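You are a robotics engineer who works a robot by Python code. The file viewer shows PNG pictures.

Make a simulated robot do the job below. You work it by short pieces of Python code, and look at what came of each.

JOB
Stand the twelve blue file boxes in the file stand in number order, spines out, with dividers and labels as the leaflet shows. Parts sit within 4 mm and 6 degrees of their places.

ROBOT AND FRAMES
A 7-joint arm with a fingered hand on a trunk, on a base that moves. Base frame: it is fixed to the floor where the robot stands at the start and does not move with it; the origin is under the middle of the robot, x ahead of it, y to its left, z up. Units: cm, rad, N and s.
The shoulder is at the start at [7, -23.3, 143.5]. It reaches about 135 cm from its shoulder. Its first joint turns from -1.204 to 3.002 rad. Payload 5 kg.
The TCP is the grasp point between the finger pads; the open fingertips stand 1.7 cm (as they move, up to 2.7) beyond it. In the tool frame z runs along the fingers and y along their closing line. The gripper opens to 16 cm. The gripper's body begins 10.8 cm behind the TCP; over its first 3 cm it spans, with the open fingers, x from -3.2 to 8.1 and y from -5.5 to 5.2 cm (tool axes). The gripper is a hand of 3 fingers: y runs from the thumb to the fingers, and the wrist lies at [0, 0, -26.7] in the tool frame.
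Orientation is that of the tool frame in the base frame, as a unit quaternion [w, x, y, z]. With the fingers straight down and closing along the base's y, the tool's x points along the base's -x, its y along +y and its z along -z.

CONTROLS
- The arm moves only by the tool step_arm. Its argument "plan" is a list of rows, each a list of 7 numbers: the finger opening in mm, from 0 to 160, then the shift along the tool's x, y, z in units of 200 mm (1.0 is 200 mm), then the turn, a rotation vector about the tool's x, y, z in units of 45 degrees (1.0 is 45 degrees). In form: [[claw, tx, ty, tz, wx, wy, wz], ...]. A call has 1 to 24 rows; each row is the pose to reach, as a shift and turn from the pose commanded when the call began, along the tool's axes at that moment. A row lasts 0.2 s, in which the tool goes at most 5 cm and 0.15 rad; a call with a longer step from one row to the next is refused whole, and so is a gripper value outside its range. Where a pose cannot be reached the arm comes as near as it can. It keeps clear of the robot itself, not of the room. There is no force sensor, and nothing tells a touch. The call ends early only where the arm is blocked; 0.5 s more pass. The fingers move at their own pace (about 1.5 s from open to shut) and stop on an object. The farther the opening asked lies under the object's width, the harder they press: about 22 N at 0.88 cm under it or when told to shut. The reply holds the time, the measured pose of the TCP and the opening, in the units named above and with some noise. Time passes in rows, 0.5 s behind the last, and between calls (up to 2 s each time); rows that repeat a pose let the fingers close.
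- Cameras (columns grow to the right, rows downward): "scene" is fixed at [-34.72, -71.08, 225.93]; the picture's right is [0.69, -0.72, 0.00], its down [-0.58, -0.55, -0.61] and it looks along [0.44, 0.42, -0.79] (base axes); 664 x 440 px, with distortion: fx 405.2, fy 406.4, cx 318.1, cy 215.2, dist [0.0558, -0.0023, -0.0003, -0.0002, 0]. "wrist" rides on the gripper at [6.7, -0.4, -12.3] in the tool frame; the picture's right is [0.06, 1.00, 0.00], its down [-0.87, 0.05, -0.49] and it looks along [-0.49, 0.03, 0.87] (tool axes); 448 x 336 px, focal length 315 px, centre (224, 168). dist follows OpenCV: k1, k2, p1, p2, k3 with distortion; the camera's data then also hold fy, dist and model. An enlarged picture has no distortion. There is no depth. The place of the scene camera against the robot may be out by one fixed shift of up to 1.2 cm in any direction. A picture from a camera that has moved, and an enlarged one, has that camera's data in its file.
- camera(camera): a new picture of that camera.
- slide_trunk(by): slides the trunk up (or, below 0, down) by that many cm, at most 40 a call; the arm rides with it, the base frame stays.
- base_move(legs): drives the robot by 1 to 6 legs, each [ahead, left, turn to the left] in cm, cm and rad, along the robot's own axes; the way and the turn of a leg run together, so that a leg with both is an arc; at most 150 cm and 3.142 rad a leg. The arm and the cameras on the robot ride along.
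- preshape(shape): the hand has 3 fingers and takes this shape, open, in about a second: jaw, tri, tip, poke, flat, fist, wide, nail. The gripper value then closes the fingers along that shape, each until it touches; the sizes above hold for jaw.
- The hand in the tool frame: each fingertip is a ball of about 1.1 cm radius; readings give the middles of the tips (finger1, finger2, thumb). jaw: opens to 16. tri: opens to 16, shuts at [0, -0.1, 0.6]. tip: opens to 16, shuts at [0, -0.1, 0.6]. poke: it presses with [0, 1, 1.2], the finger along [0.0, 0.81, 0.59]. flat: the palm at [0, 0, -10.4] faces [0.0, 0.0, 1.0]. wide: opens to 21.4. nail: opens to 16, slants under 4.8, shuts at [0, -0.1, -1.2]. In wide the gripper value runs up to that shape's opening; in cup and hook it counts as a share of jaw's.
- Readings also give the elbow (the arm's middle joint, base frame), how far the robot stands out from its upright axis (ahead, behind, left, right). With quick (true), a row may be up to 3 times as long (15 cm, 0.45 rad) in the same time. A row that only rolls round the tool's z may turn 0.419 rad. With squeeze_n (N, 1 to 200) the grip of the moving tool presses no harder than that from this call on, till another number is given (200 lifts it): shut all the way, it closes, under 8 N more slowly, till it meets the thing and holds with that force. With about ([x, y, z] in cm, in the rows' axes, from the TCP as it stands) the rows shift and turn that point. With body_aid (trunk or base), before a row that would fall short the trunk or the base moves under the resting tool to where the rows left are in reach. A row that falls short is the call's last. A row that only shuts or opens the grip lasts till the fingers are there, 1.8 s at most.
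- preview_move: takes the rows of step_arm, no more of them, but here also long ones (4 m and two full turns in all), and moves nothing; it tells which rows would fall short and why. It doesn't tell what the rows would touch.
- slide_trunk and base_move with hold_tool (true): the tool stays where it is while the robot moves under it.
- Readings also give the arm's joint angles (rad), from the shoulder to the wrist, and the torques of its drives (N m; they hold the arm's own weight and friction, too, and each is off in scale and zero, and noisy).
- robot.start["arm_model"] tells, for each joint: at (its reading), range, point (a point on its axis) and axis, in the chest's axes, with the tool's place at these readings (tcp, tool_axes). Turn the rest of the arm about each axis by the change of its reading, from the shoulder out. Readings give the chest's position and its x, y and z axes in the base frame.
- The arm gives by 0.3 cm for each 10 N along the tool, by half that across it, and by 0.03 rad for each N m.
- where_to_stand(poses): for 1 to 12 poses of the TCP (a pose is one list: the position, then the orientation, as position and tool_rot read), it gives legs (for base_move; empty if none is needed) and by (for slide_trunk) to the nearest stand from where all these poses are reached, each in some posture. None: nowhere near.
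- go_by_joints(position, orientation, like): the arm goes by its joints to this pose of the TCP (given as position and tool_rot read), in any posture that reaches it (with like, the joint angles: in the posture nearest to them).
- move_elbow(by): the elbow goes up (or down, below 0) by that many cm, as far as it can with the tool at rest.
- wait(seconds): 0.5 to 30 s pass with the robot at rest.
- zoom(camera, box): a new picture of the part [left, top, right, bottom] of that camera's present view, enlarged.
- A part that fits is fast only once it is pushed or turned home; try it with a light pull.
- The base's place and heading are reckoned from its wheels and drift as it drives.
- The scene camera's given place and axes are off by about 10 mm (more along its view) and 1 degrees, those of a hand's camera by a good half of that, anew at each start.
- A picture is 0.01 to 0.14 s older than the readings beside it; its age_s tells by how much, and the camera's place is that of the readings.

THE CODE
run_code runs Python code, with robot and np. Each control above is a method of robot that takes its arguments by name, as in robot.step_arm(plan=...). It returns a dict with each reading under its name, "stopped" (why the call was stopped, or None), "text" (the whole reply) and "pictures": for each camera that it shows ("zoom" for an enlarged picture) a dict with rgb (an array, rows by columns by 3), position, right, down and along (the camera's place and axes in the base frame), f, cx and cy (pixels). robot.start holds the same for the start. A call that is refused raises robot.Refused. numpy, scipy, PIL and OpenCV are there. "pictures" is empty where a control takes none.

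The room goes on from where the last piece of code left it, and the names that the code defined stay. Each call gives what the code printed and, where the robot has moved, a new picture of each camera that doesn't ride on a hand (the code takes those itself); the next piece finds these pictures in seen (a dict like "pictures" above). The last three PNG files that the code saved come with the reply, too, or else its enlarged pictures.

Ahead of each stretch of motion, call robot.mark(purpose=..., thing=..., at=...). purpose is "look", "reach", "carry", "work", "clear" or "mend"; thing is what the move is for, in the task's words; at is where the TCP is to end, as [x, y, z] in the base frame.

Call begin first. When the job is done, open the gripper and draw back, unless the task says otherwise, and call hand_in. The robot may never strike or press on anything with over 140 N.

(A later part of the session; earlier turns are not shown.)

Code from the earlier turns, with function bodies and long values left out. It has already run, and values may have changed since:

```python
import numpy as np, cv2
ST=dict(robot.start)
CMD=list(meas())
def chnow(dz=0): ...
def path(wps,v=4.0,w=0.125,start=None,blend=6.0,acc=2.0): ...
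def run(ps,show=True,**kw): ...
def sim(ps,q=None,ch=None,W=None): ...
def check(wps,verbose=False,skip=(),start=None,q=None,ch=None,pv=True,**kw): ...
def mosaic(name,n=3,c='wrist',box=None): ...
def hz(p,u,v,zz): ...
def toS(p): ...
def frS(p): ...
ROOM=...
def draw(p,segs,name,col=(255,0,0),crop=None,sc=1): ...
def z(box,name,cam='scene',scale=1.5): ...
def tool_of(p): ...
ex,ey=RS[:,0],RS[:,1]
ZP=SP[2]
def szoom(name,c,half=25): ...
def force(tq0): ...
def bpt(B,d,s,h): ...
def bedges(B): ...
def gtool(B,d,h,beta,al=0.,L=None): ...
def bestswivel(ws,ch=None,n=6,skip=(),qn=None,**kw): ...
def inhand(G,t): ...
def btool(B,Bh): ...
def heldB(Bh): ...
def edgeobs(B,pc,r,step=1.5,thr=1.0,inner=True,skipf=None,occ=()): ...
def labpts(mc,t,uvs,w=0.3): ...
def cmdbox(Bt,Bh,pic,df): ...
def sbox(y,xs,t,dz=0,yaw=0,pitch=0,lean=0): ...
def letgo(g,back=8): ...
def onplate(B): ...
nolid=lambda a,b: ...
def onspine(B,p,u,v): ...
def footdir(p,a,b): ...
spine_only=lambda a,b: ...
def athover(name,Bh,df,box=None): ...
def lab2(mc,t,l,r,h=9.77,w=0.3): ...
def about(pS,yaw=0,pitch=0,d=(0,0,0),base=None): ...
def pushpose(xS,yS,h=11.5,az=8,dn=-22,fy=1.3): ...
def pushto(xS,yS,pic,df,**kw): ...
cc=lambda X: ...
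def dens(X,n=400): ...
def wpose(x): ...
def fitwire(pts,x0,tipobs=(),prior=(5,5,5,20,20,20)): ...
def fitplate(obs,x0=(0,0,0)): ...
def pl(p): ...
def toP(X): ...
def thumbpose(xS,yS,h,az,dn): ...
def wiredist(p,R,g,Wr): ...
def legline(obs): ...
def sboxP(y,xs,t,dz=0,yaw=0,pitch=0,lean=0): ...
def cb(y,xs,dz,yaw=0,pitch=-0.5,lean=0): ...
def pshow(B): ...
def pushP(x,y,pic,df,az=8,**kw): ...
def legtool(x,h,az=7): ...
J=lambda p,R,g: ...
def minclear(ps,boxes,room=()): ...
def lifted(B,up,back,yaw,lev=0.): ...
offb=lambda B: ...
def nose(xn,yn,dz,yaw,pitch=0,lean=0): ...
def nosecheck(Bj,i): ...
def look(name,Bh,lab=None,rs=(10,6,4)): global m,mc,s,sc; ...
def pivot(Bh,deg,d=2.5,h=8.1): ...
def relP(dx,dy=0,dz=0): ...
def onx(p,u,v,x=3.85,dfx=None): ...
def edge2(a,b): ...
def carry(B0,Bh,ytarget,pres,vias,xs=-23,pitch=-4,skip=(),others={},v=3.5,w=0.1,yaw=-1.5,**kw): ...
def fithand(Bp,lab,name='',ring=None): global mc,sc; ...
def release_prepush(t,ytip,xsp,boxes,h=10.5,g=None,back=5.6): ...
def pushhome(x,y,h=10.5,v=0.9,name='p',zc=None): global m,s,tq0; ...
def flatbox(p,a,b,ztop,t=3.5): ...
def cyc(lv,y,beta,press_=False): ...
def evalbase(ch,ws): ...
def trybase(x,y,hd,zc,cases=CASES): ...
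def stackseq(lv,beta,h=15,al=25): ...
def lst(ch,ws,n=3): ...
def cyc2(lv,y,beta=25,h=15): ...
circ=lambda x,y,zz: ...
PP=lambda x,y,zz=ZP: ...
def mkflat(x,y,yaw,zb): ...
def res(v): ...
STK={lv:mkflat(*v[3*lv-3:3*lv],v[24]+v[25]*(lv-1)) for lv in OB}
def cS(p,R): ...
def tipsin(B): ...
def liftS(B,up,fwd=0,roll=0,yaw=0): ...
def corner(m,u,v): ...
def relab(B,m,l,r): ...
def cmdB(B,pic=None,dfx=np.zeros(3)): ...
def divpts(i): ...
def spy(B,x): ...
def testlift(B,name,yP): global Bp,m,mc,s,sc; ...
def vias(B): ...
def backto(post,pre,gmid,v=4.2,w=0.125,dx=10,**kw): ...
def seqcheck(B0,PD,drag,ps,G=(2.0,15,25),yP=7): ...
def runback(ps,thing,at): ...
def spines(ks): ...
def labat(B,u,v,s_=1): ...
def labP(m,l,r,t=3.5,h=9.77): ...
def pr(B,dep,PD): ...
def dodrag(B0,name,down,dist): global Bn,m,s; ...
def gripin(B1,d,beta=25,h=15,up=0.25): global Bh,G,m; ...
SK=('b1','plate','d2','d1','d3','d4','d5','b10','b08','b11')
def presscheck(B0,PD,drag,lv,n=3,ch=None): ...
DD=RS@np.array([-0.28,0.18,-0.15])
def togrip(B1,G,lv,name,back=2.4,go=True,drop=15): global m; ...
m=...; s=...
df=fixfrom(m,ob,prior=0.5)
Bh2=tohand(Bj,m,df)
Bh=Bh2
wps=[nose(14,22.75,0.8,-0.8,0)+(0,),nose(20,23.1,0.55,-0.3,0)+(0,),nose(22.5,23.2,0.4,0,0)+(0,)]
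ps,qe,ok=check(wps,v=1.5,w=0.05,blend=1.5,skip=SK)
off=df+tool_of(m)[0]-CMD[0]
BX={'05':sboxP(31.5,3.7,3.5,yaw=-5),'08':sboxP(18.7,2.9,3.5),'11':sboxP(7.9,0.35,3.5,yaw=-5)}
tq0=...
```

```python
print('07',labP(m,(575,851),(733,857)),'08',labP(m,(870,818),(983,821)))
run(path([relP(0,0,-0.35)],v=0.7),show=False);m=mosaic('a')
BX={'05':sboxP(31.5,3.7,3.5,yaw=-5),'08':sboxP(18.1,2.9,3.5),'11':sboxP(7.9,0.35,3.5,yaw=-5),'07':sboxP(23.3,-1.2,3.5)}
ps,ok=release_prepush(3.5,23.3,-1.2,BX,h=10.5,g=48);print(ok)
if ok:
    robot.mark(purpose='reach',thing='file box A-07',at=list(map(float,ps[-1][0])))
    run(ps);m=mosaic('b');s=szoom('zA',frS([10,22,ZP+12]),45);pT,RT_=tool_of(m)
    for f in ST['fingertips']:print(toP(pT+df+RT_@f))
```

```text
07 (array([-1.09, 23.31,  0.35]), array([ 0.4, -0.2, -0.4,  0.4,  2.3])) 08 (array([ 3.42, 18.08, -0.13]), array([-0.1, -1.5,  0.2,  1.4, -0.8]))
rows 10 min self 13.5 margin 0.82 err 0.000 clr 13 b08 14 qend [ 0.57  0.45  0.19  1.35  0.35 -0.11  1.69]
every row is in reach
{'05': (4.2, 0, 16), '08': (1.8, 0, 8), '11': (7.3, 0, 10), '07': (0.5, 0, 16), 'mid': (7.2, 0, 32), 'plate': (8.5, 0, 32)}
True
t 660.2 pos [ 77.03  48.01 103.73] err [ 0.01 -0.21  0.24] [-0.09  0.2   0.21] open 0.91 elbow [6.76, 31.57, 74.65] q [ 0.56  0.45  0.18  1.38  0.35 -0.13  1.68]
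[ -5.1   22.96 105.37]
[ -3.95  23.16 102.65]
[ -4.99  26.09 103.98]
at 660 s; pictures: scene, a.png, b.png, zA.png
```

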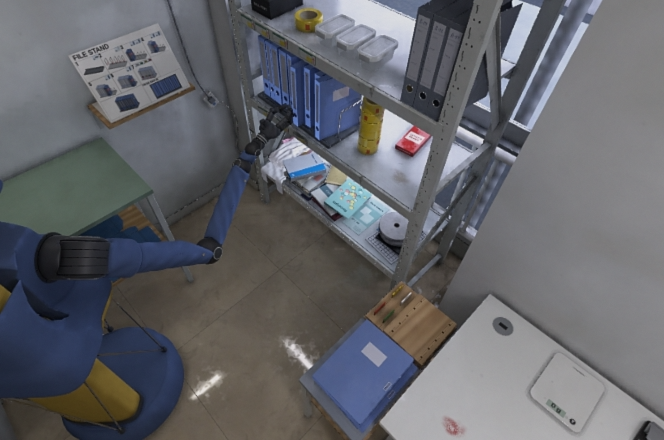

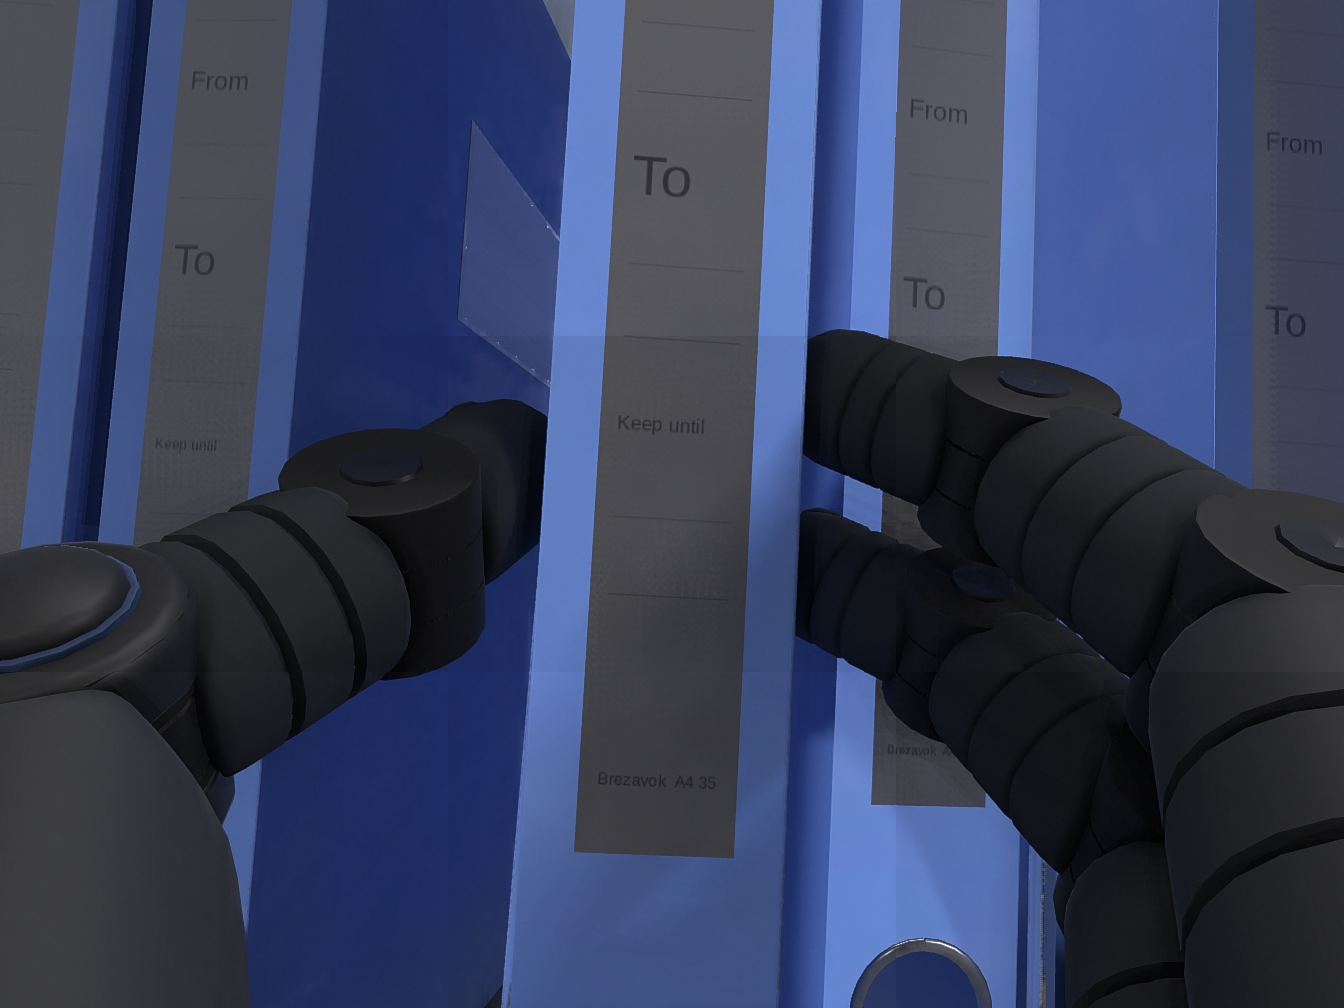

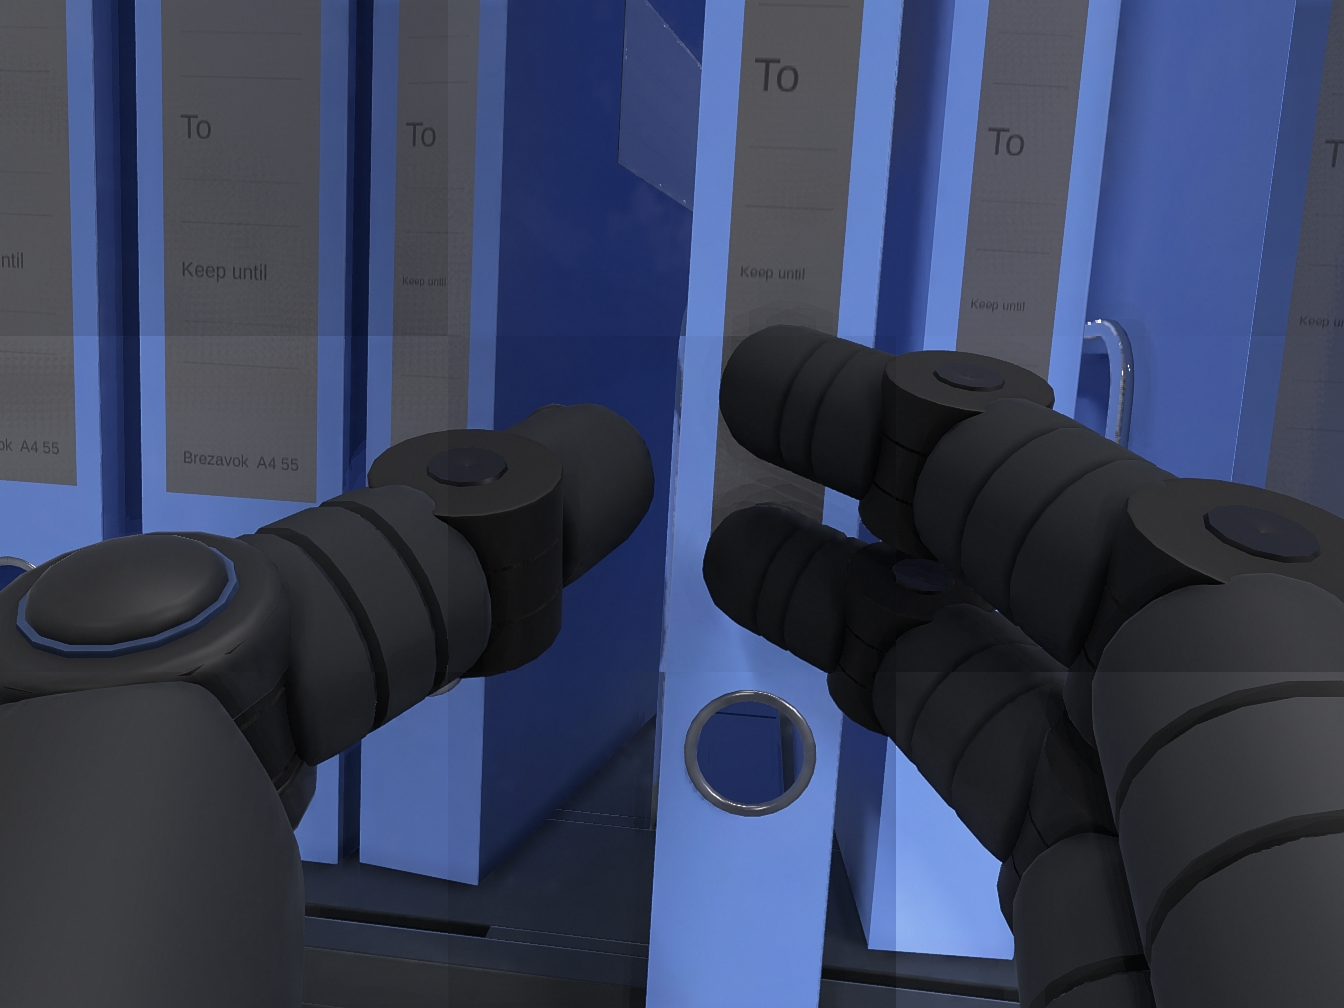

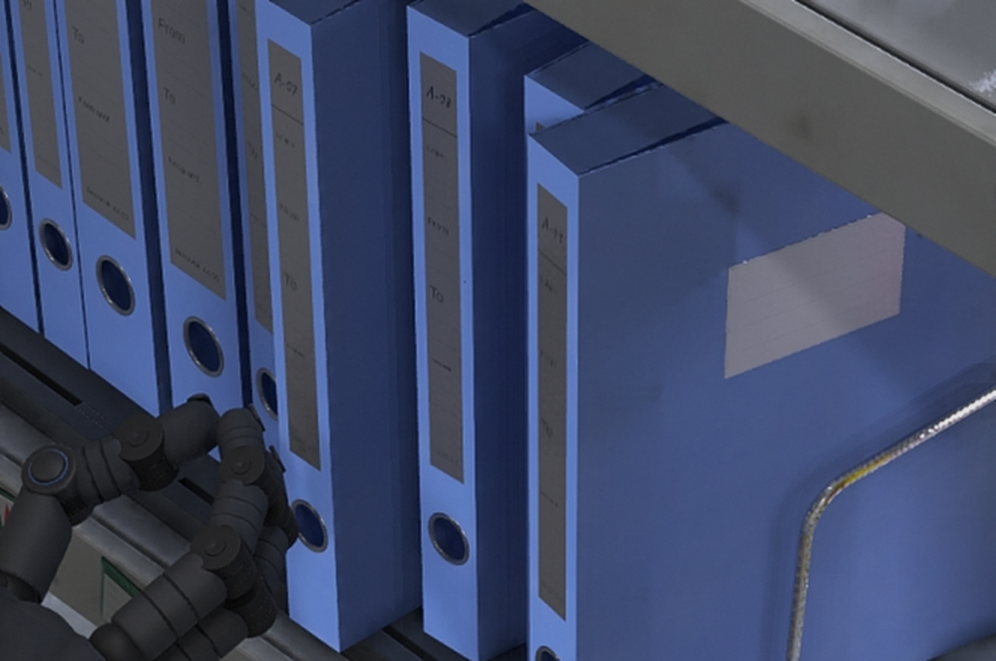

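```python
print('slot',toP(hz(m,488,931,ZP-df[2])+df),'05 foot',toP(hz(m,478,885,ZP-df[2])+df),toP(hz(m,360,862,ZP-df[2])+df),'08 foot',toP(hz(m,868,948,ZP-df[2])+df),'d3 foot',toP(hz(m,655,828,ZP-df[2])+df))
print('scene 07',toP(hz(s,340,653,ZP)),'08',toP(hz(s,424,629,ZP)))
z1=z([205,95,245,135],'a',cam='wrist',scale=2.5);z2=z([200,190,260,290],'b',cam='wrist',scale=2);s2=szoom('c',PP(3,21,ZP+32),14)
draw(s2,[[bpt(sboxP(23.3,-1.1,3.5,yaw=y_),d,s_,32) for d,s_ in((12,1),(0,1),(0,-1),(12,-1))] for y_ in (0,)],'c')
```

```text
slot [ 1.57 29.17 91.97] 05 foot [ 3.5  30.04 91.97] [ 3.94 33.47 91.97] 08 foot [ 2.77 19.96 91.97] d3 foot [ 7.72 25.87 91.97]
scene 07 [-1.2  21.18 91.97] 08 [ 2.79 19.89 91.97]
at 660 s; pictures: a.png, b.png, c.png
```

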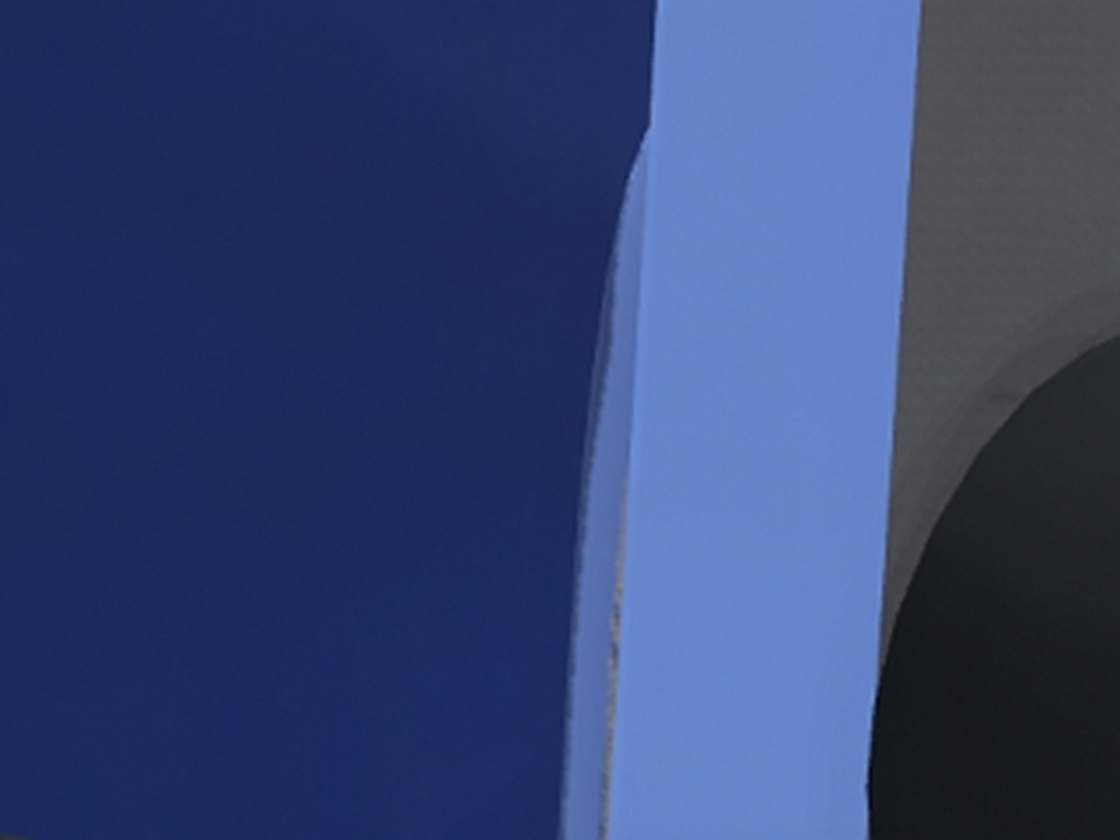

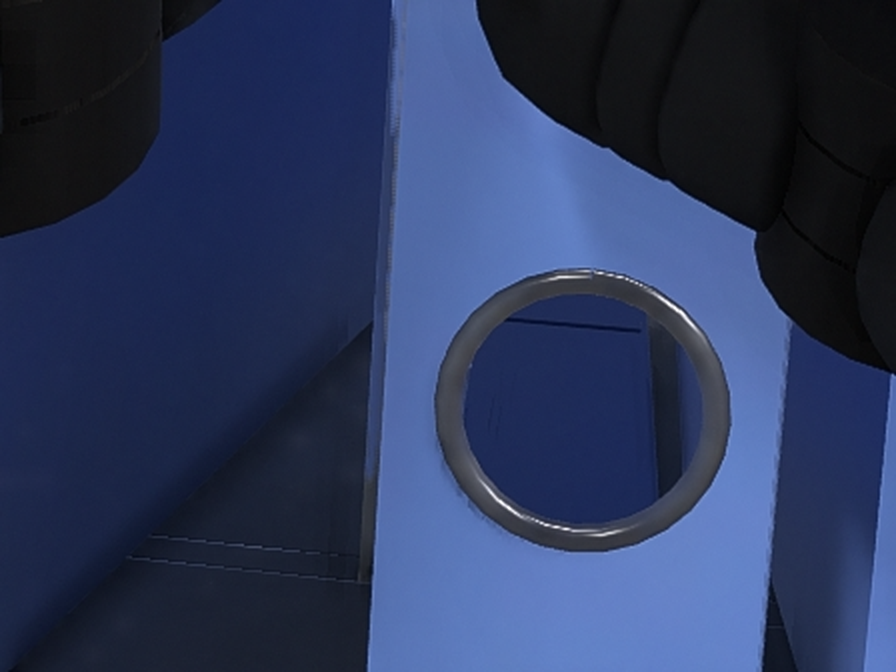

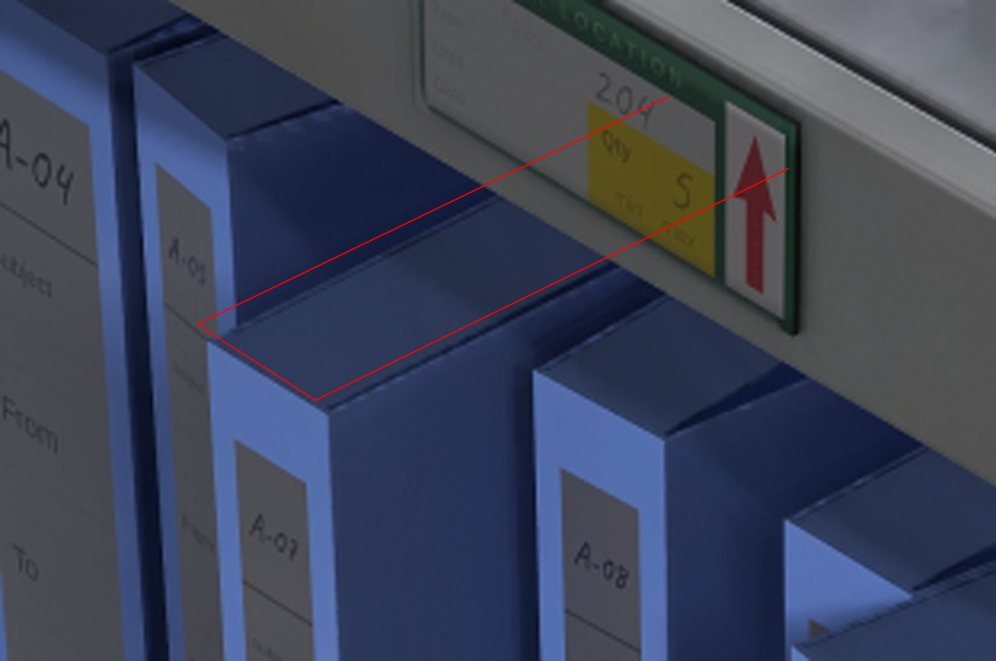

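```python
def yawtop(s,a,b):
    A,B_=toP(hz(s,*a,ZP+32)),toP(hz(s,*b,ZP+32));return A.round(2),B_.round(2),round(np.degrees(np.arctan2(B_[1]-A[1],B_[0]-A[0])),1)
print('07',yawtop(s2,(208,342),(497,197)),'08',yawtop(s2,(534,371),(667,298)),'05',yawtop(s2,(134,64),(214,32)))
print('leg left side',onx(z1,575,600,7.9),onx(z1,563,830,7.9),onx(z2,372,400,7.9),onx(z2,361,575,7.9))
print('07 left edge',onx(z1,625,560,-1.1),onx(z2,371,650,-1.1))
```

```text
07 (array([ -1.35,  24.41, 123.97]), array([  6.03,  24.54, 123.97]), np.float64(1.1)) 08 (array([  2.6 ,  19.49, 123.97]), array([  6.13,  19.68, 123.97]), np.float64(3.0)) 05 (array([  3.87,  32.97, 123.97]), array([  5.79,  32.82, 123.97]), np.float64(-4.5))
leg left side [ 26.07 105.71] [ 26.06 104.78] [26.01 94.42] [26.01 91.92]
07 left edge [ 25.   105.77] [24.95 95.72]
at 660 s; pictures: none, as the robot has not moved
```

```python
w=pushP(-1.5,23.7,m,df,h=10.5);w2=pushP(0.1,23.95,m,df,h=10.5)
robot.mark(purpose='work',thing='file box A-07',at=list(map(float,pushP(3.1,24,m,df,h=10.5)[0])))
tq0=np.array(ST['joint torques']);run(path([w+(4,),w2+(4,)],v=0.7,blend=0.3));print(force(tq0),ST['fingertips'])
m=mosaic('a');s=szoom('zA',frS([10,22,ZP+12]),45);pT,RT_=tool_of(m);print('tip',toP(pT+df+RT_@ST['fingertips'][1]))
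s2=szoom('c',PP(3,21,ZP+32),14)
```

```text
t 662.1 pos [ 80.06  48.35 103.56] err [-0.03 -0.12  0.19] [-0.03  0.33  0.08] open 0.31 elbow [8.72, 32.7, 76.57] q [ 0.62  0.46  0.18  1.28  0.33 -0.09  1.69]
[5.23 1.87 2.89] [[1.47, 1.23, 0.63], [-1.47, 1.23, 0.65], [-0.02, -1.44, 0.53]]
tip [ -0.95  23.99 102.62]
at 662 s; pictures: scene, a.png, zA.png, c.png
```

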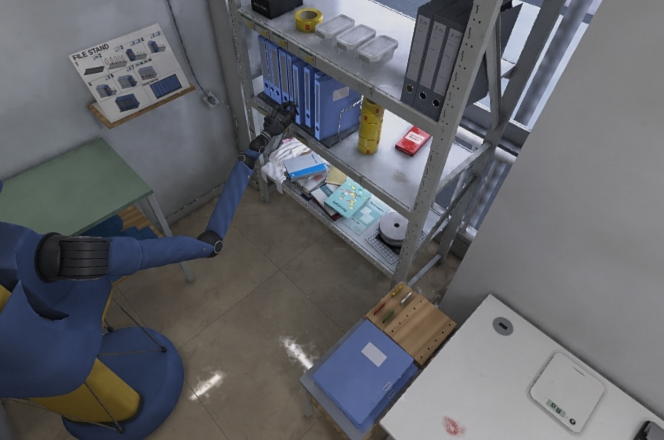

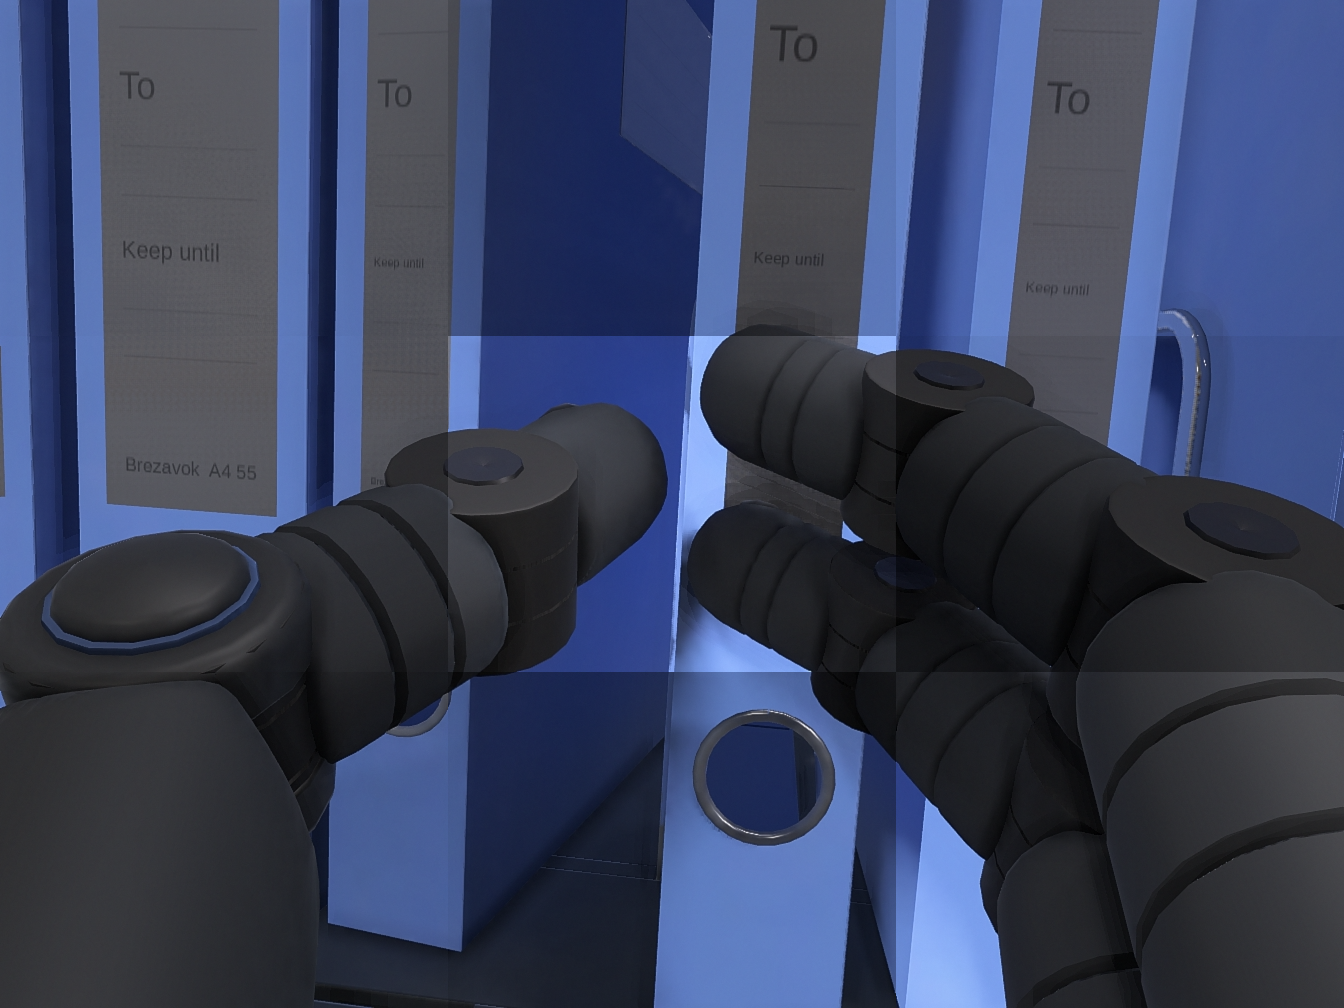

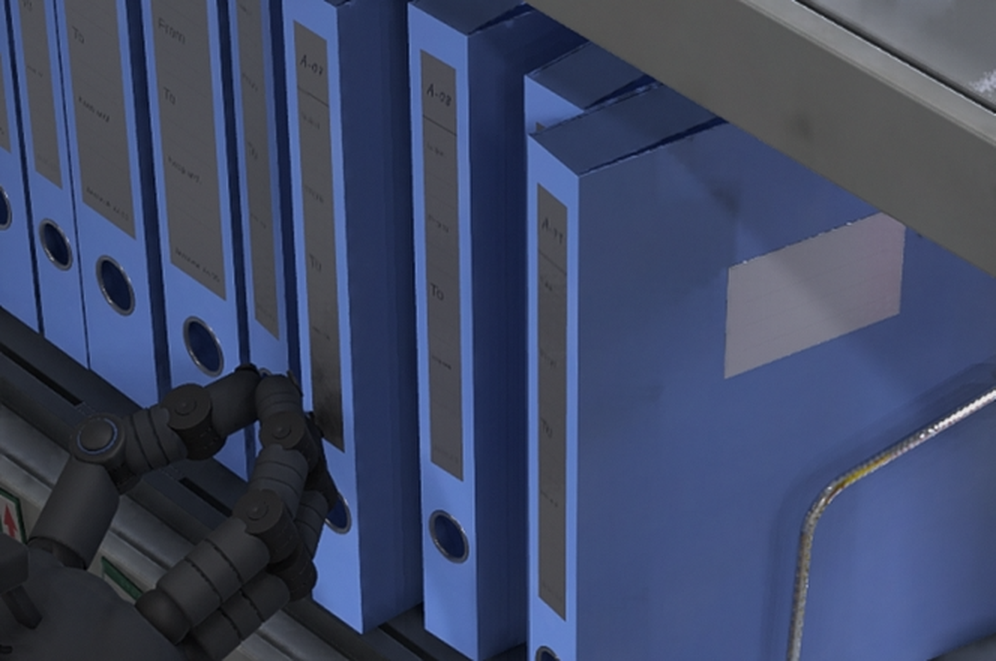

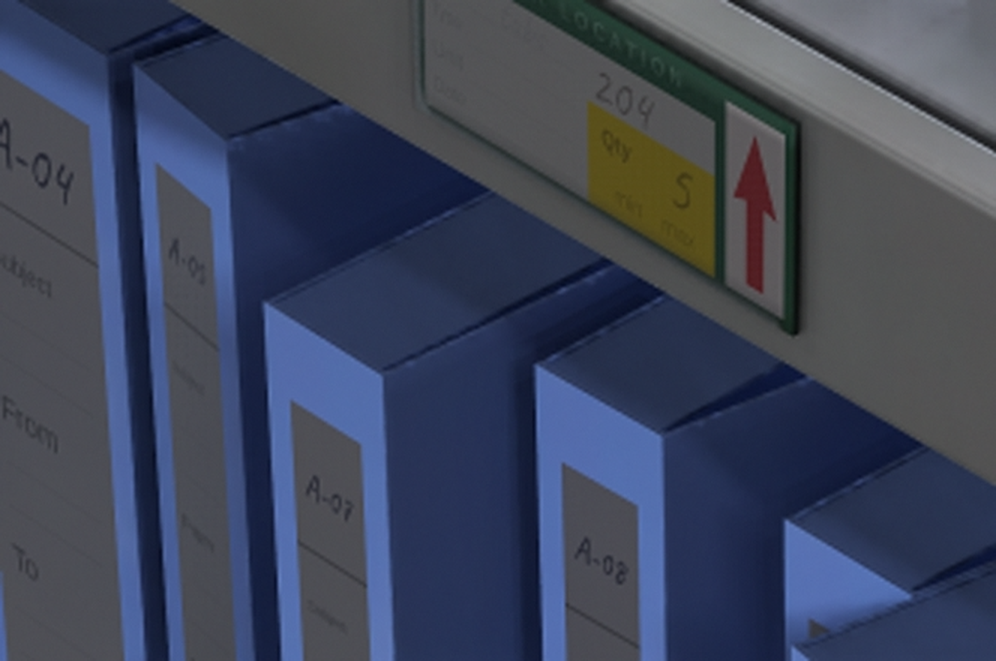

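```python
x0=toP(hz(s,361,633,ZP));print(x0,yawtop(s2,(264,305),(486,191)))
dx=3.15-x0[0];tq0=np.array(ST['joint torques'])
run(path([relP(dx,0.1)+(4,)],v=0.9));print(force(tq0),ST['fingertips']);m=mosaic('a');s=szoom('zA',frS([10,22,ZP+12]),45)
```

```text
[ 0.45 21.62 91.97] (array([  0.26,  24.67, 123.97]), array([  6.01,  24.85, 123.97]), np.float64(1.8))
t 663.6 pos [ 82.71  48.07 103.48] err [-0.08 -0.19  0.11] [-0.03  0.24  0.08] open 0.31 elbow [10.59, 33.37, 78.23] q [ 0.67  0.47  0.16  1.19  0.32 -0.04  1.71]
[5.1  0.38 1.61] [[1.47, 1.23, 0.63], [-1.49, 1.36, 0.63], [-0.02, -1.44, 0.53]]
at 664 s; pictures: scene, a.png, zA.png
```

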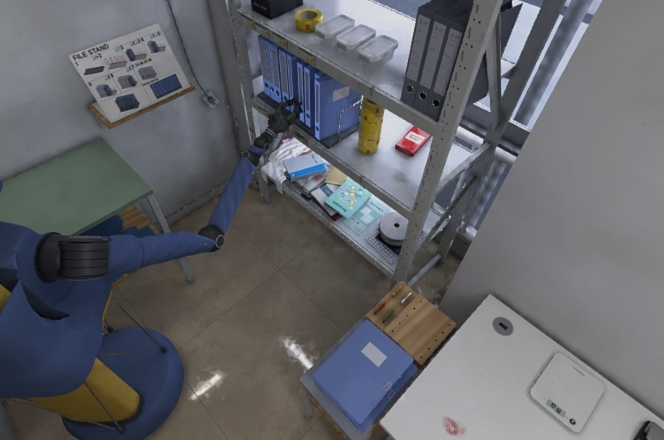

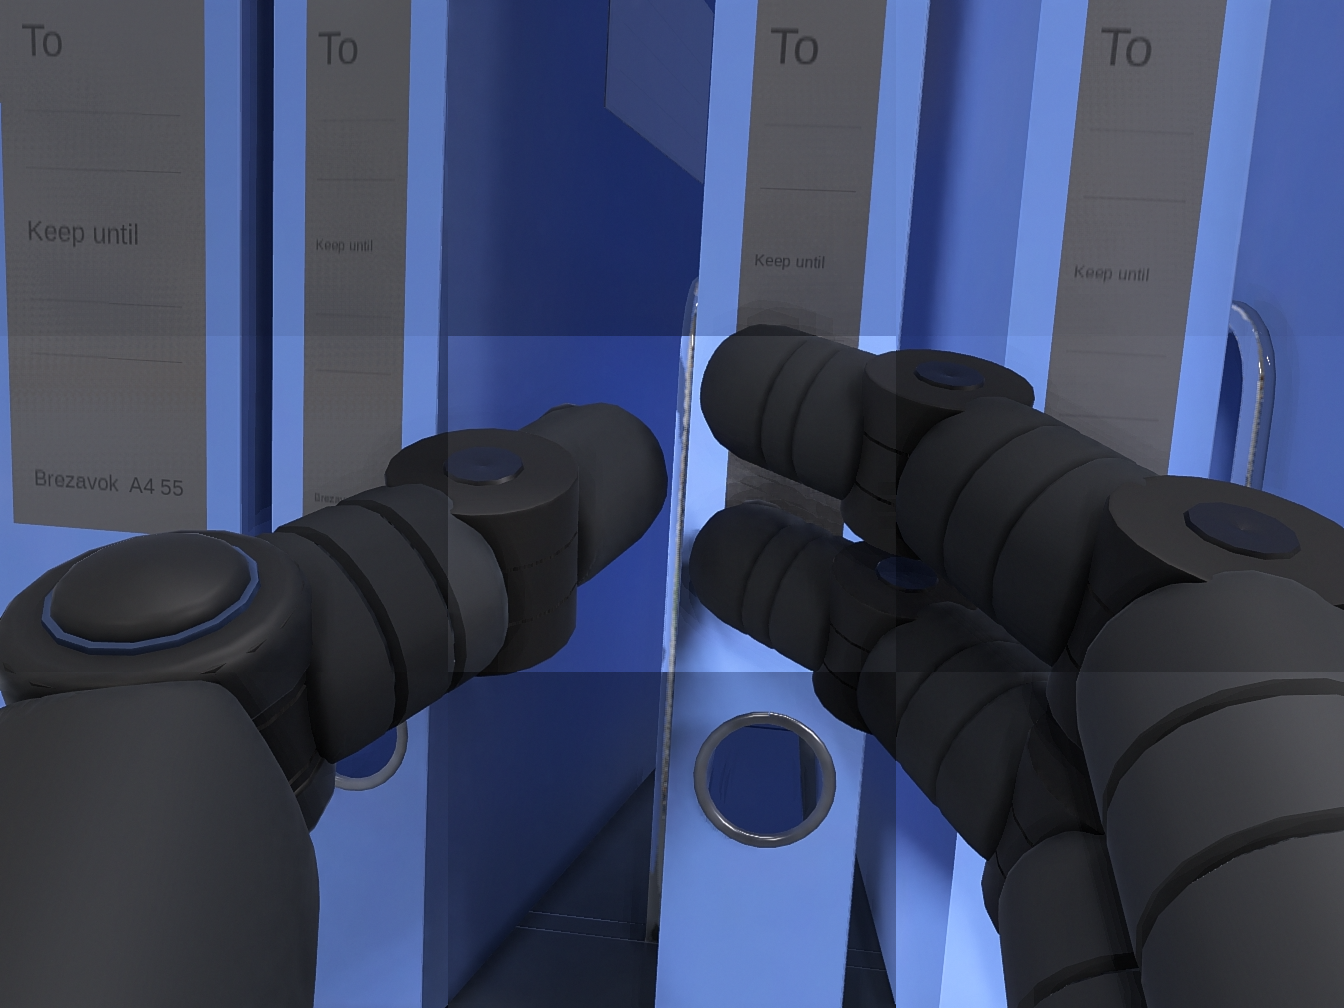

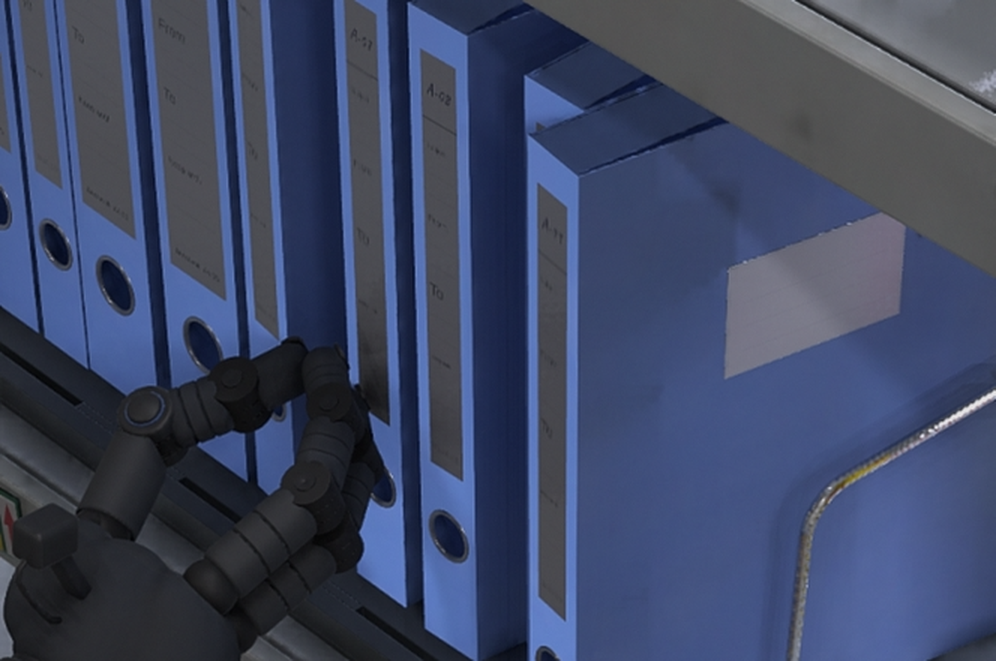

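```python
print('07',toP(hz(s,406,607,ZP)))
sD=z([330,270,585,440],'a',scale=2)
for x in(-70,-55,-40,-25):
    pass
Bd=mkflat(-68,-91.5,0,73);draw(sD,bedges(Bd)+[[frS([-75,-95.5,73]),frS([0,-95.5,73])]],'a')
```

```text
07 [ 3.21 21.64 91.97]
at 664 s; pictures: a.png
```

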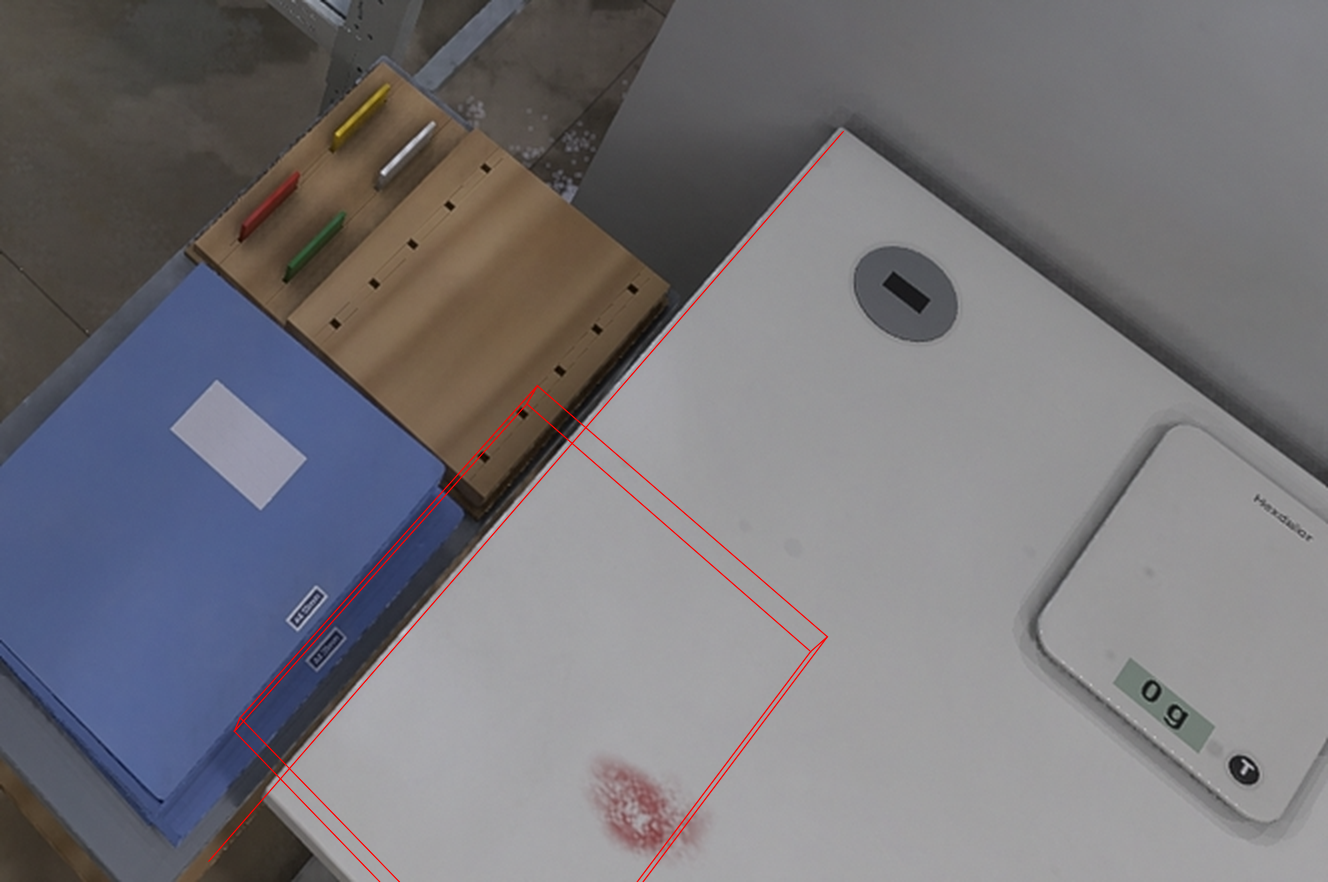

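```python
for n,u,v in(('stain',595,760),('',705,820),('',650,850),('scale',1040,625),('',1185,425),('grommet',905,293),('corner',265,795),('corner2',843,128)):print(n,toS(hz(sD,u,v,73)).round(1))
G12=(0.85,15,18);Bh_=inhand(G12,3.5)
for x0,yaw,h in((-68,0,15),(-52,0,15),(-52,0,12),(-58,12,13)):
    Bd=mkflat(x0,-91,yaw,73);Bh_=inhand((0.85,h,18),3.5);B3=STK[3]
    ws=[btool(B3,Bh_),btool(liftS(B3,13,0),Bh_),btool(liftS(Bd,3,0),Bh_),btool(Bd,Bh_)]
    print(x0,yaw,h);bestswivel(ws,n=2,skip=('stack','stool','holder','desk'))
```

```text
stain [ -52.2 -109.1   73. ]
 [ -50.  -116.1   73. ]
 [ -54.  -114.7   73. ]
scale [ -23.2 -125.1   73. ]
 [  -2.9 -125.4   73. ]
grommet [  -8.5 -106.1   73. ]
corner [-69.5 -95.5  73. ]
corner2 [  0.2 -95.4  73. ]
-68 0 15
cost 0.7 [ 0.43  0.15  1.92  1.67  0.06 -0.05 -0.46] m 0.56 self 8.2 clr 29.1 err 0.0 end [ 0.28  0.59  1.98  1.26  0.09 -0.1  -0.49]
cost 0.7 [ 0.65  0.26  2.16  1.67 -0.24 -0.07 -0.66] m 0.40 self 11.1 clr 25.9 err 0.0 end [ 0.48  0.68  2.17  1.26 -0.13 -0.1  -0.77]
-52 0 15
cost 0.9 [ 0.43  0.15  1.92  1.67  0.06 -0.05 -0.46] m 0.56 self 8.2 clr 29.1 err 0.0 end [ 0.36  0.8   1.88  0.85  0.19  0.16 -0.55]
cost 0.9 [ 0.65  0.26  2.16  1.67 -0.24 -0.07 -0.66] m 0.43 self 11.1 clr 25.9 err 0.0 end [ 0.52  0.84  2.09  0.86 -0.03  0.17 -0.86]
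-52 0 12
cost 0.8 [ 0.6   0.22  2.16  1.71 -0.22 -0.09 -0.6 ] m 0.44 self 10.1 clr 26.1 err 0.0 end [ 0.49  0.79  2.06  0.96 -0.01  0.11 -0.8 ]
cost 0.9 [ 0.8   0.38  2.39  1.69 -0.51 -0.15 -0.8 ] m 0.22 self 13.8 clr 27.1 err 0.0 end [ 0.66  0.87  2.27  0.95 -0.23  0.08 -1.1 ]
-58 12 13
cost 0.7 [ 0.61  0.23  2.15  1.69 -0.21 -0.08 -0.62] m 0.44 self 10.3 clr 26.0 err 0.0 end [ 0.42  0.67  2.11  1.21 -0.22 -0.19 -0.67]
cost 0.7 [ 0.81  0.38  2.38  1.68 -0.51 -0.14 -0.82] m 0.23 self 14.0 clr 27.2 err 0.0 end [ 0.62  0.78  2.3   1.2  -0.39 -0.26 -0.96]
at 664 s; pictures: none, as the robot has not moved
```

```python
robot.mark(purpose='clear',thing='file box A-07',at=list(map(float,relP(-5)[0])))
ROOM['b08']=([2.9,13,92],[27,26,124.2])
B0=STK[3];G=(0.85,15,18);gp,gR=gtool(B0,*G)
ps,ok=backto([(gp+DD+ey*7+[0,0,1],gR,46),(gp+DD+ey*2.4+[0,0,0.15],gR,46)],[relP(-5,0,0.2)+(10,)],46,qgoal=np.array([-0.45,0.28,0.95,1.65,1.0,-0.4,0.3]),wg=0.5)
c=minclear([(p-DD,R,g) for p,R,g in ps],{k:STK[k] for k in(3,2,1)},('mid','postR','stool','holder','b08','b11'))
minclear([(gp+[0,0,0.25],gR,46.),(gp+[0,0,0.25],gR,31.)],{k:STK[k] for k in(2,1)},('stool',))
Bd=mkflat(-48.5,-91,0,73);Bh_=inhand(G,3.5)
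_=check([(gp,gR),btool(liftS(B0,13,0,-4),Bh_),btool(liftS(Bd,3.5,0,-4),Bh_),btool(Bd,Bh_)],start=ps[-1][:2],q=sim(ps,None,chnow())[-1][0],skip=('stack','stool','holder','desk'),verbose=True)
```

```text
cost 2.3 margin 0.17 self 10.3 clr 4.2 err 0.0 qend [-0.51  0.3   0.82  1.62  1.22 -0.51  0.28]
  via [-27. -11.  91.] az -28 dn -15 y_z 0.27
rows 31 min self 10.2 margin 0.19 err 0.000 clr 10 mid 14 qend [-0.5   0.3   0.83  1.62  1.21 -0.5   0.28]
every row is in reach
{3: (1.0, 30, 8), 2: (2.9, 30, 16), 1: (1.6, 30, 16), 'mid': (6.9, 0, 32), 'postR': (39.5, 18, 16), 'stool': (1.9, 30, 20), 'holder': (17.7, 26, 16), 'b08': (-0.2, 0, 8), 'b11': (8.5, 4, 8)}
{2: (0.5, 0, 16), 1: (0.1, 0, 18), 'stool': (1.2, 0, 20)}
0 [ 14. -37.  65.] [-0.51  0.31  0.84  1.6   1.2  -0.5   0.3 ] e 0.00 self 10.9 elb [-37.   1.  68.] clr 49 green 0
3 [ 15. -39.  73.] [-0.56  0.35  0.9   1.7   1.21 -0.56  0.2 ] e 0.00 self 11.9 elb [-37.  -2.  70.] clr 50 green 0
6 [ 19. -45.  78.] [-0.55  0.46  0.96  1.58  1.14 -0.59  0.23] e 0.00 self 14.2 elb [-32.  -5.  72.] clr 51 green 0
9 [ 27. -53.  78.] [-0.48  0.63  0.99  1.27  0.98 -0.56  0.39] e 0.00 self 17.3 elb [-23.  -7.  75.] clr 43 postR 14
12 [ 35. -62.  78.] [-0.34  0.82  0.97  0.86  0.83 -0.43  0.56] e 0.00 self 20.4 elb [-12.  -8.  81.] clr 36 postR 14
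15 [ 38. -65.  75.] [-0.21  0.93  0.93  0.57  0.73 -0.34  0.66] e 0.00 self 21.8 elb [-5. -7. 84.] clr 34 postR 14
15 [ 38. -65.  75.] [-0.21  0.93  0.93  0.57  0.73 -0.34  0.66] e 0.00 self 21.8 elb [-5. -7. 84.] clr 34 postR 14
rows 16 min self 10.9 margin 0.26 err 0.000 clr 34 postR 14 qend [-0.21  0.93  0.93  0.57  0.73 -0.34  0.66]
at 664 s; pictures: scene
```

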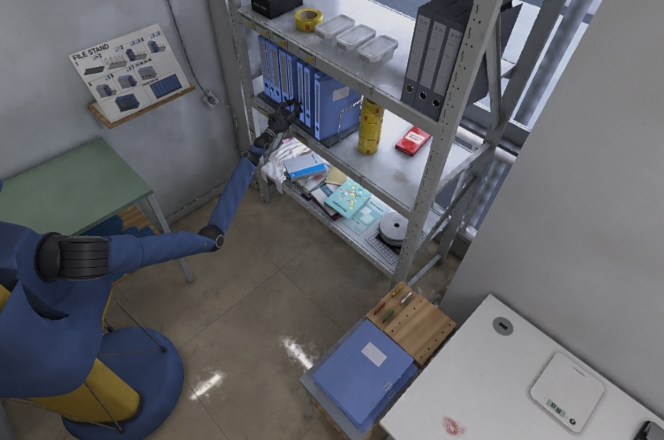

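```python
if ok:
    runback(ps,'file box A-12',gp);m=mosaic('a');tipsin(B0);draw(m,spines((3,2,1)),'a');sA=szoom('zA',frS([10,24,ZP+10]),45)
```

```text
t 671.5 pos [ 14.46 -36.73  65.02] err [ 0.28 -0.46  0.32] [-0.05 -0.25 -0.  ] open 4.33 elbow [-37.39, 4.08, 65.96] q [-0.45  0.26  0.89  1.64  1.16 -0.45  0.24]
cmd-tool [-0.25  0.39 -0.17] [ 0.15  0.1  -0.02]
  tip S [-57.75 -64.95  68.17] in box (d,left,h) [-1.68 -3.47 16.52]
  tip S [-60.62 -65.93  68.2 ] in box (d,left,h) [-0.77 -3.5  13.62]
  tip S [-59.21 -65.31  61.35] in box (d,left,h) [-1.36  3.35 15.05]
at 671 s; pictures: scene, a.png, zA.png
```

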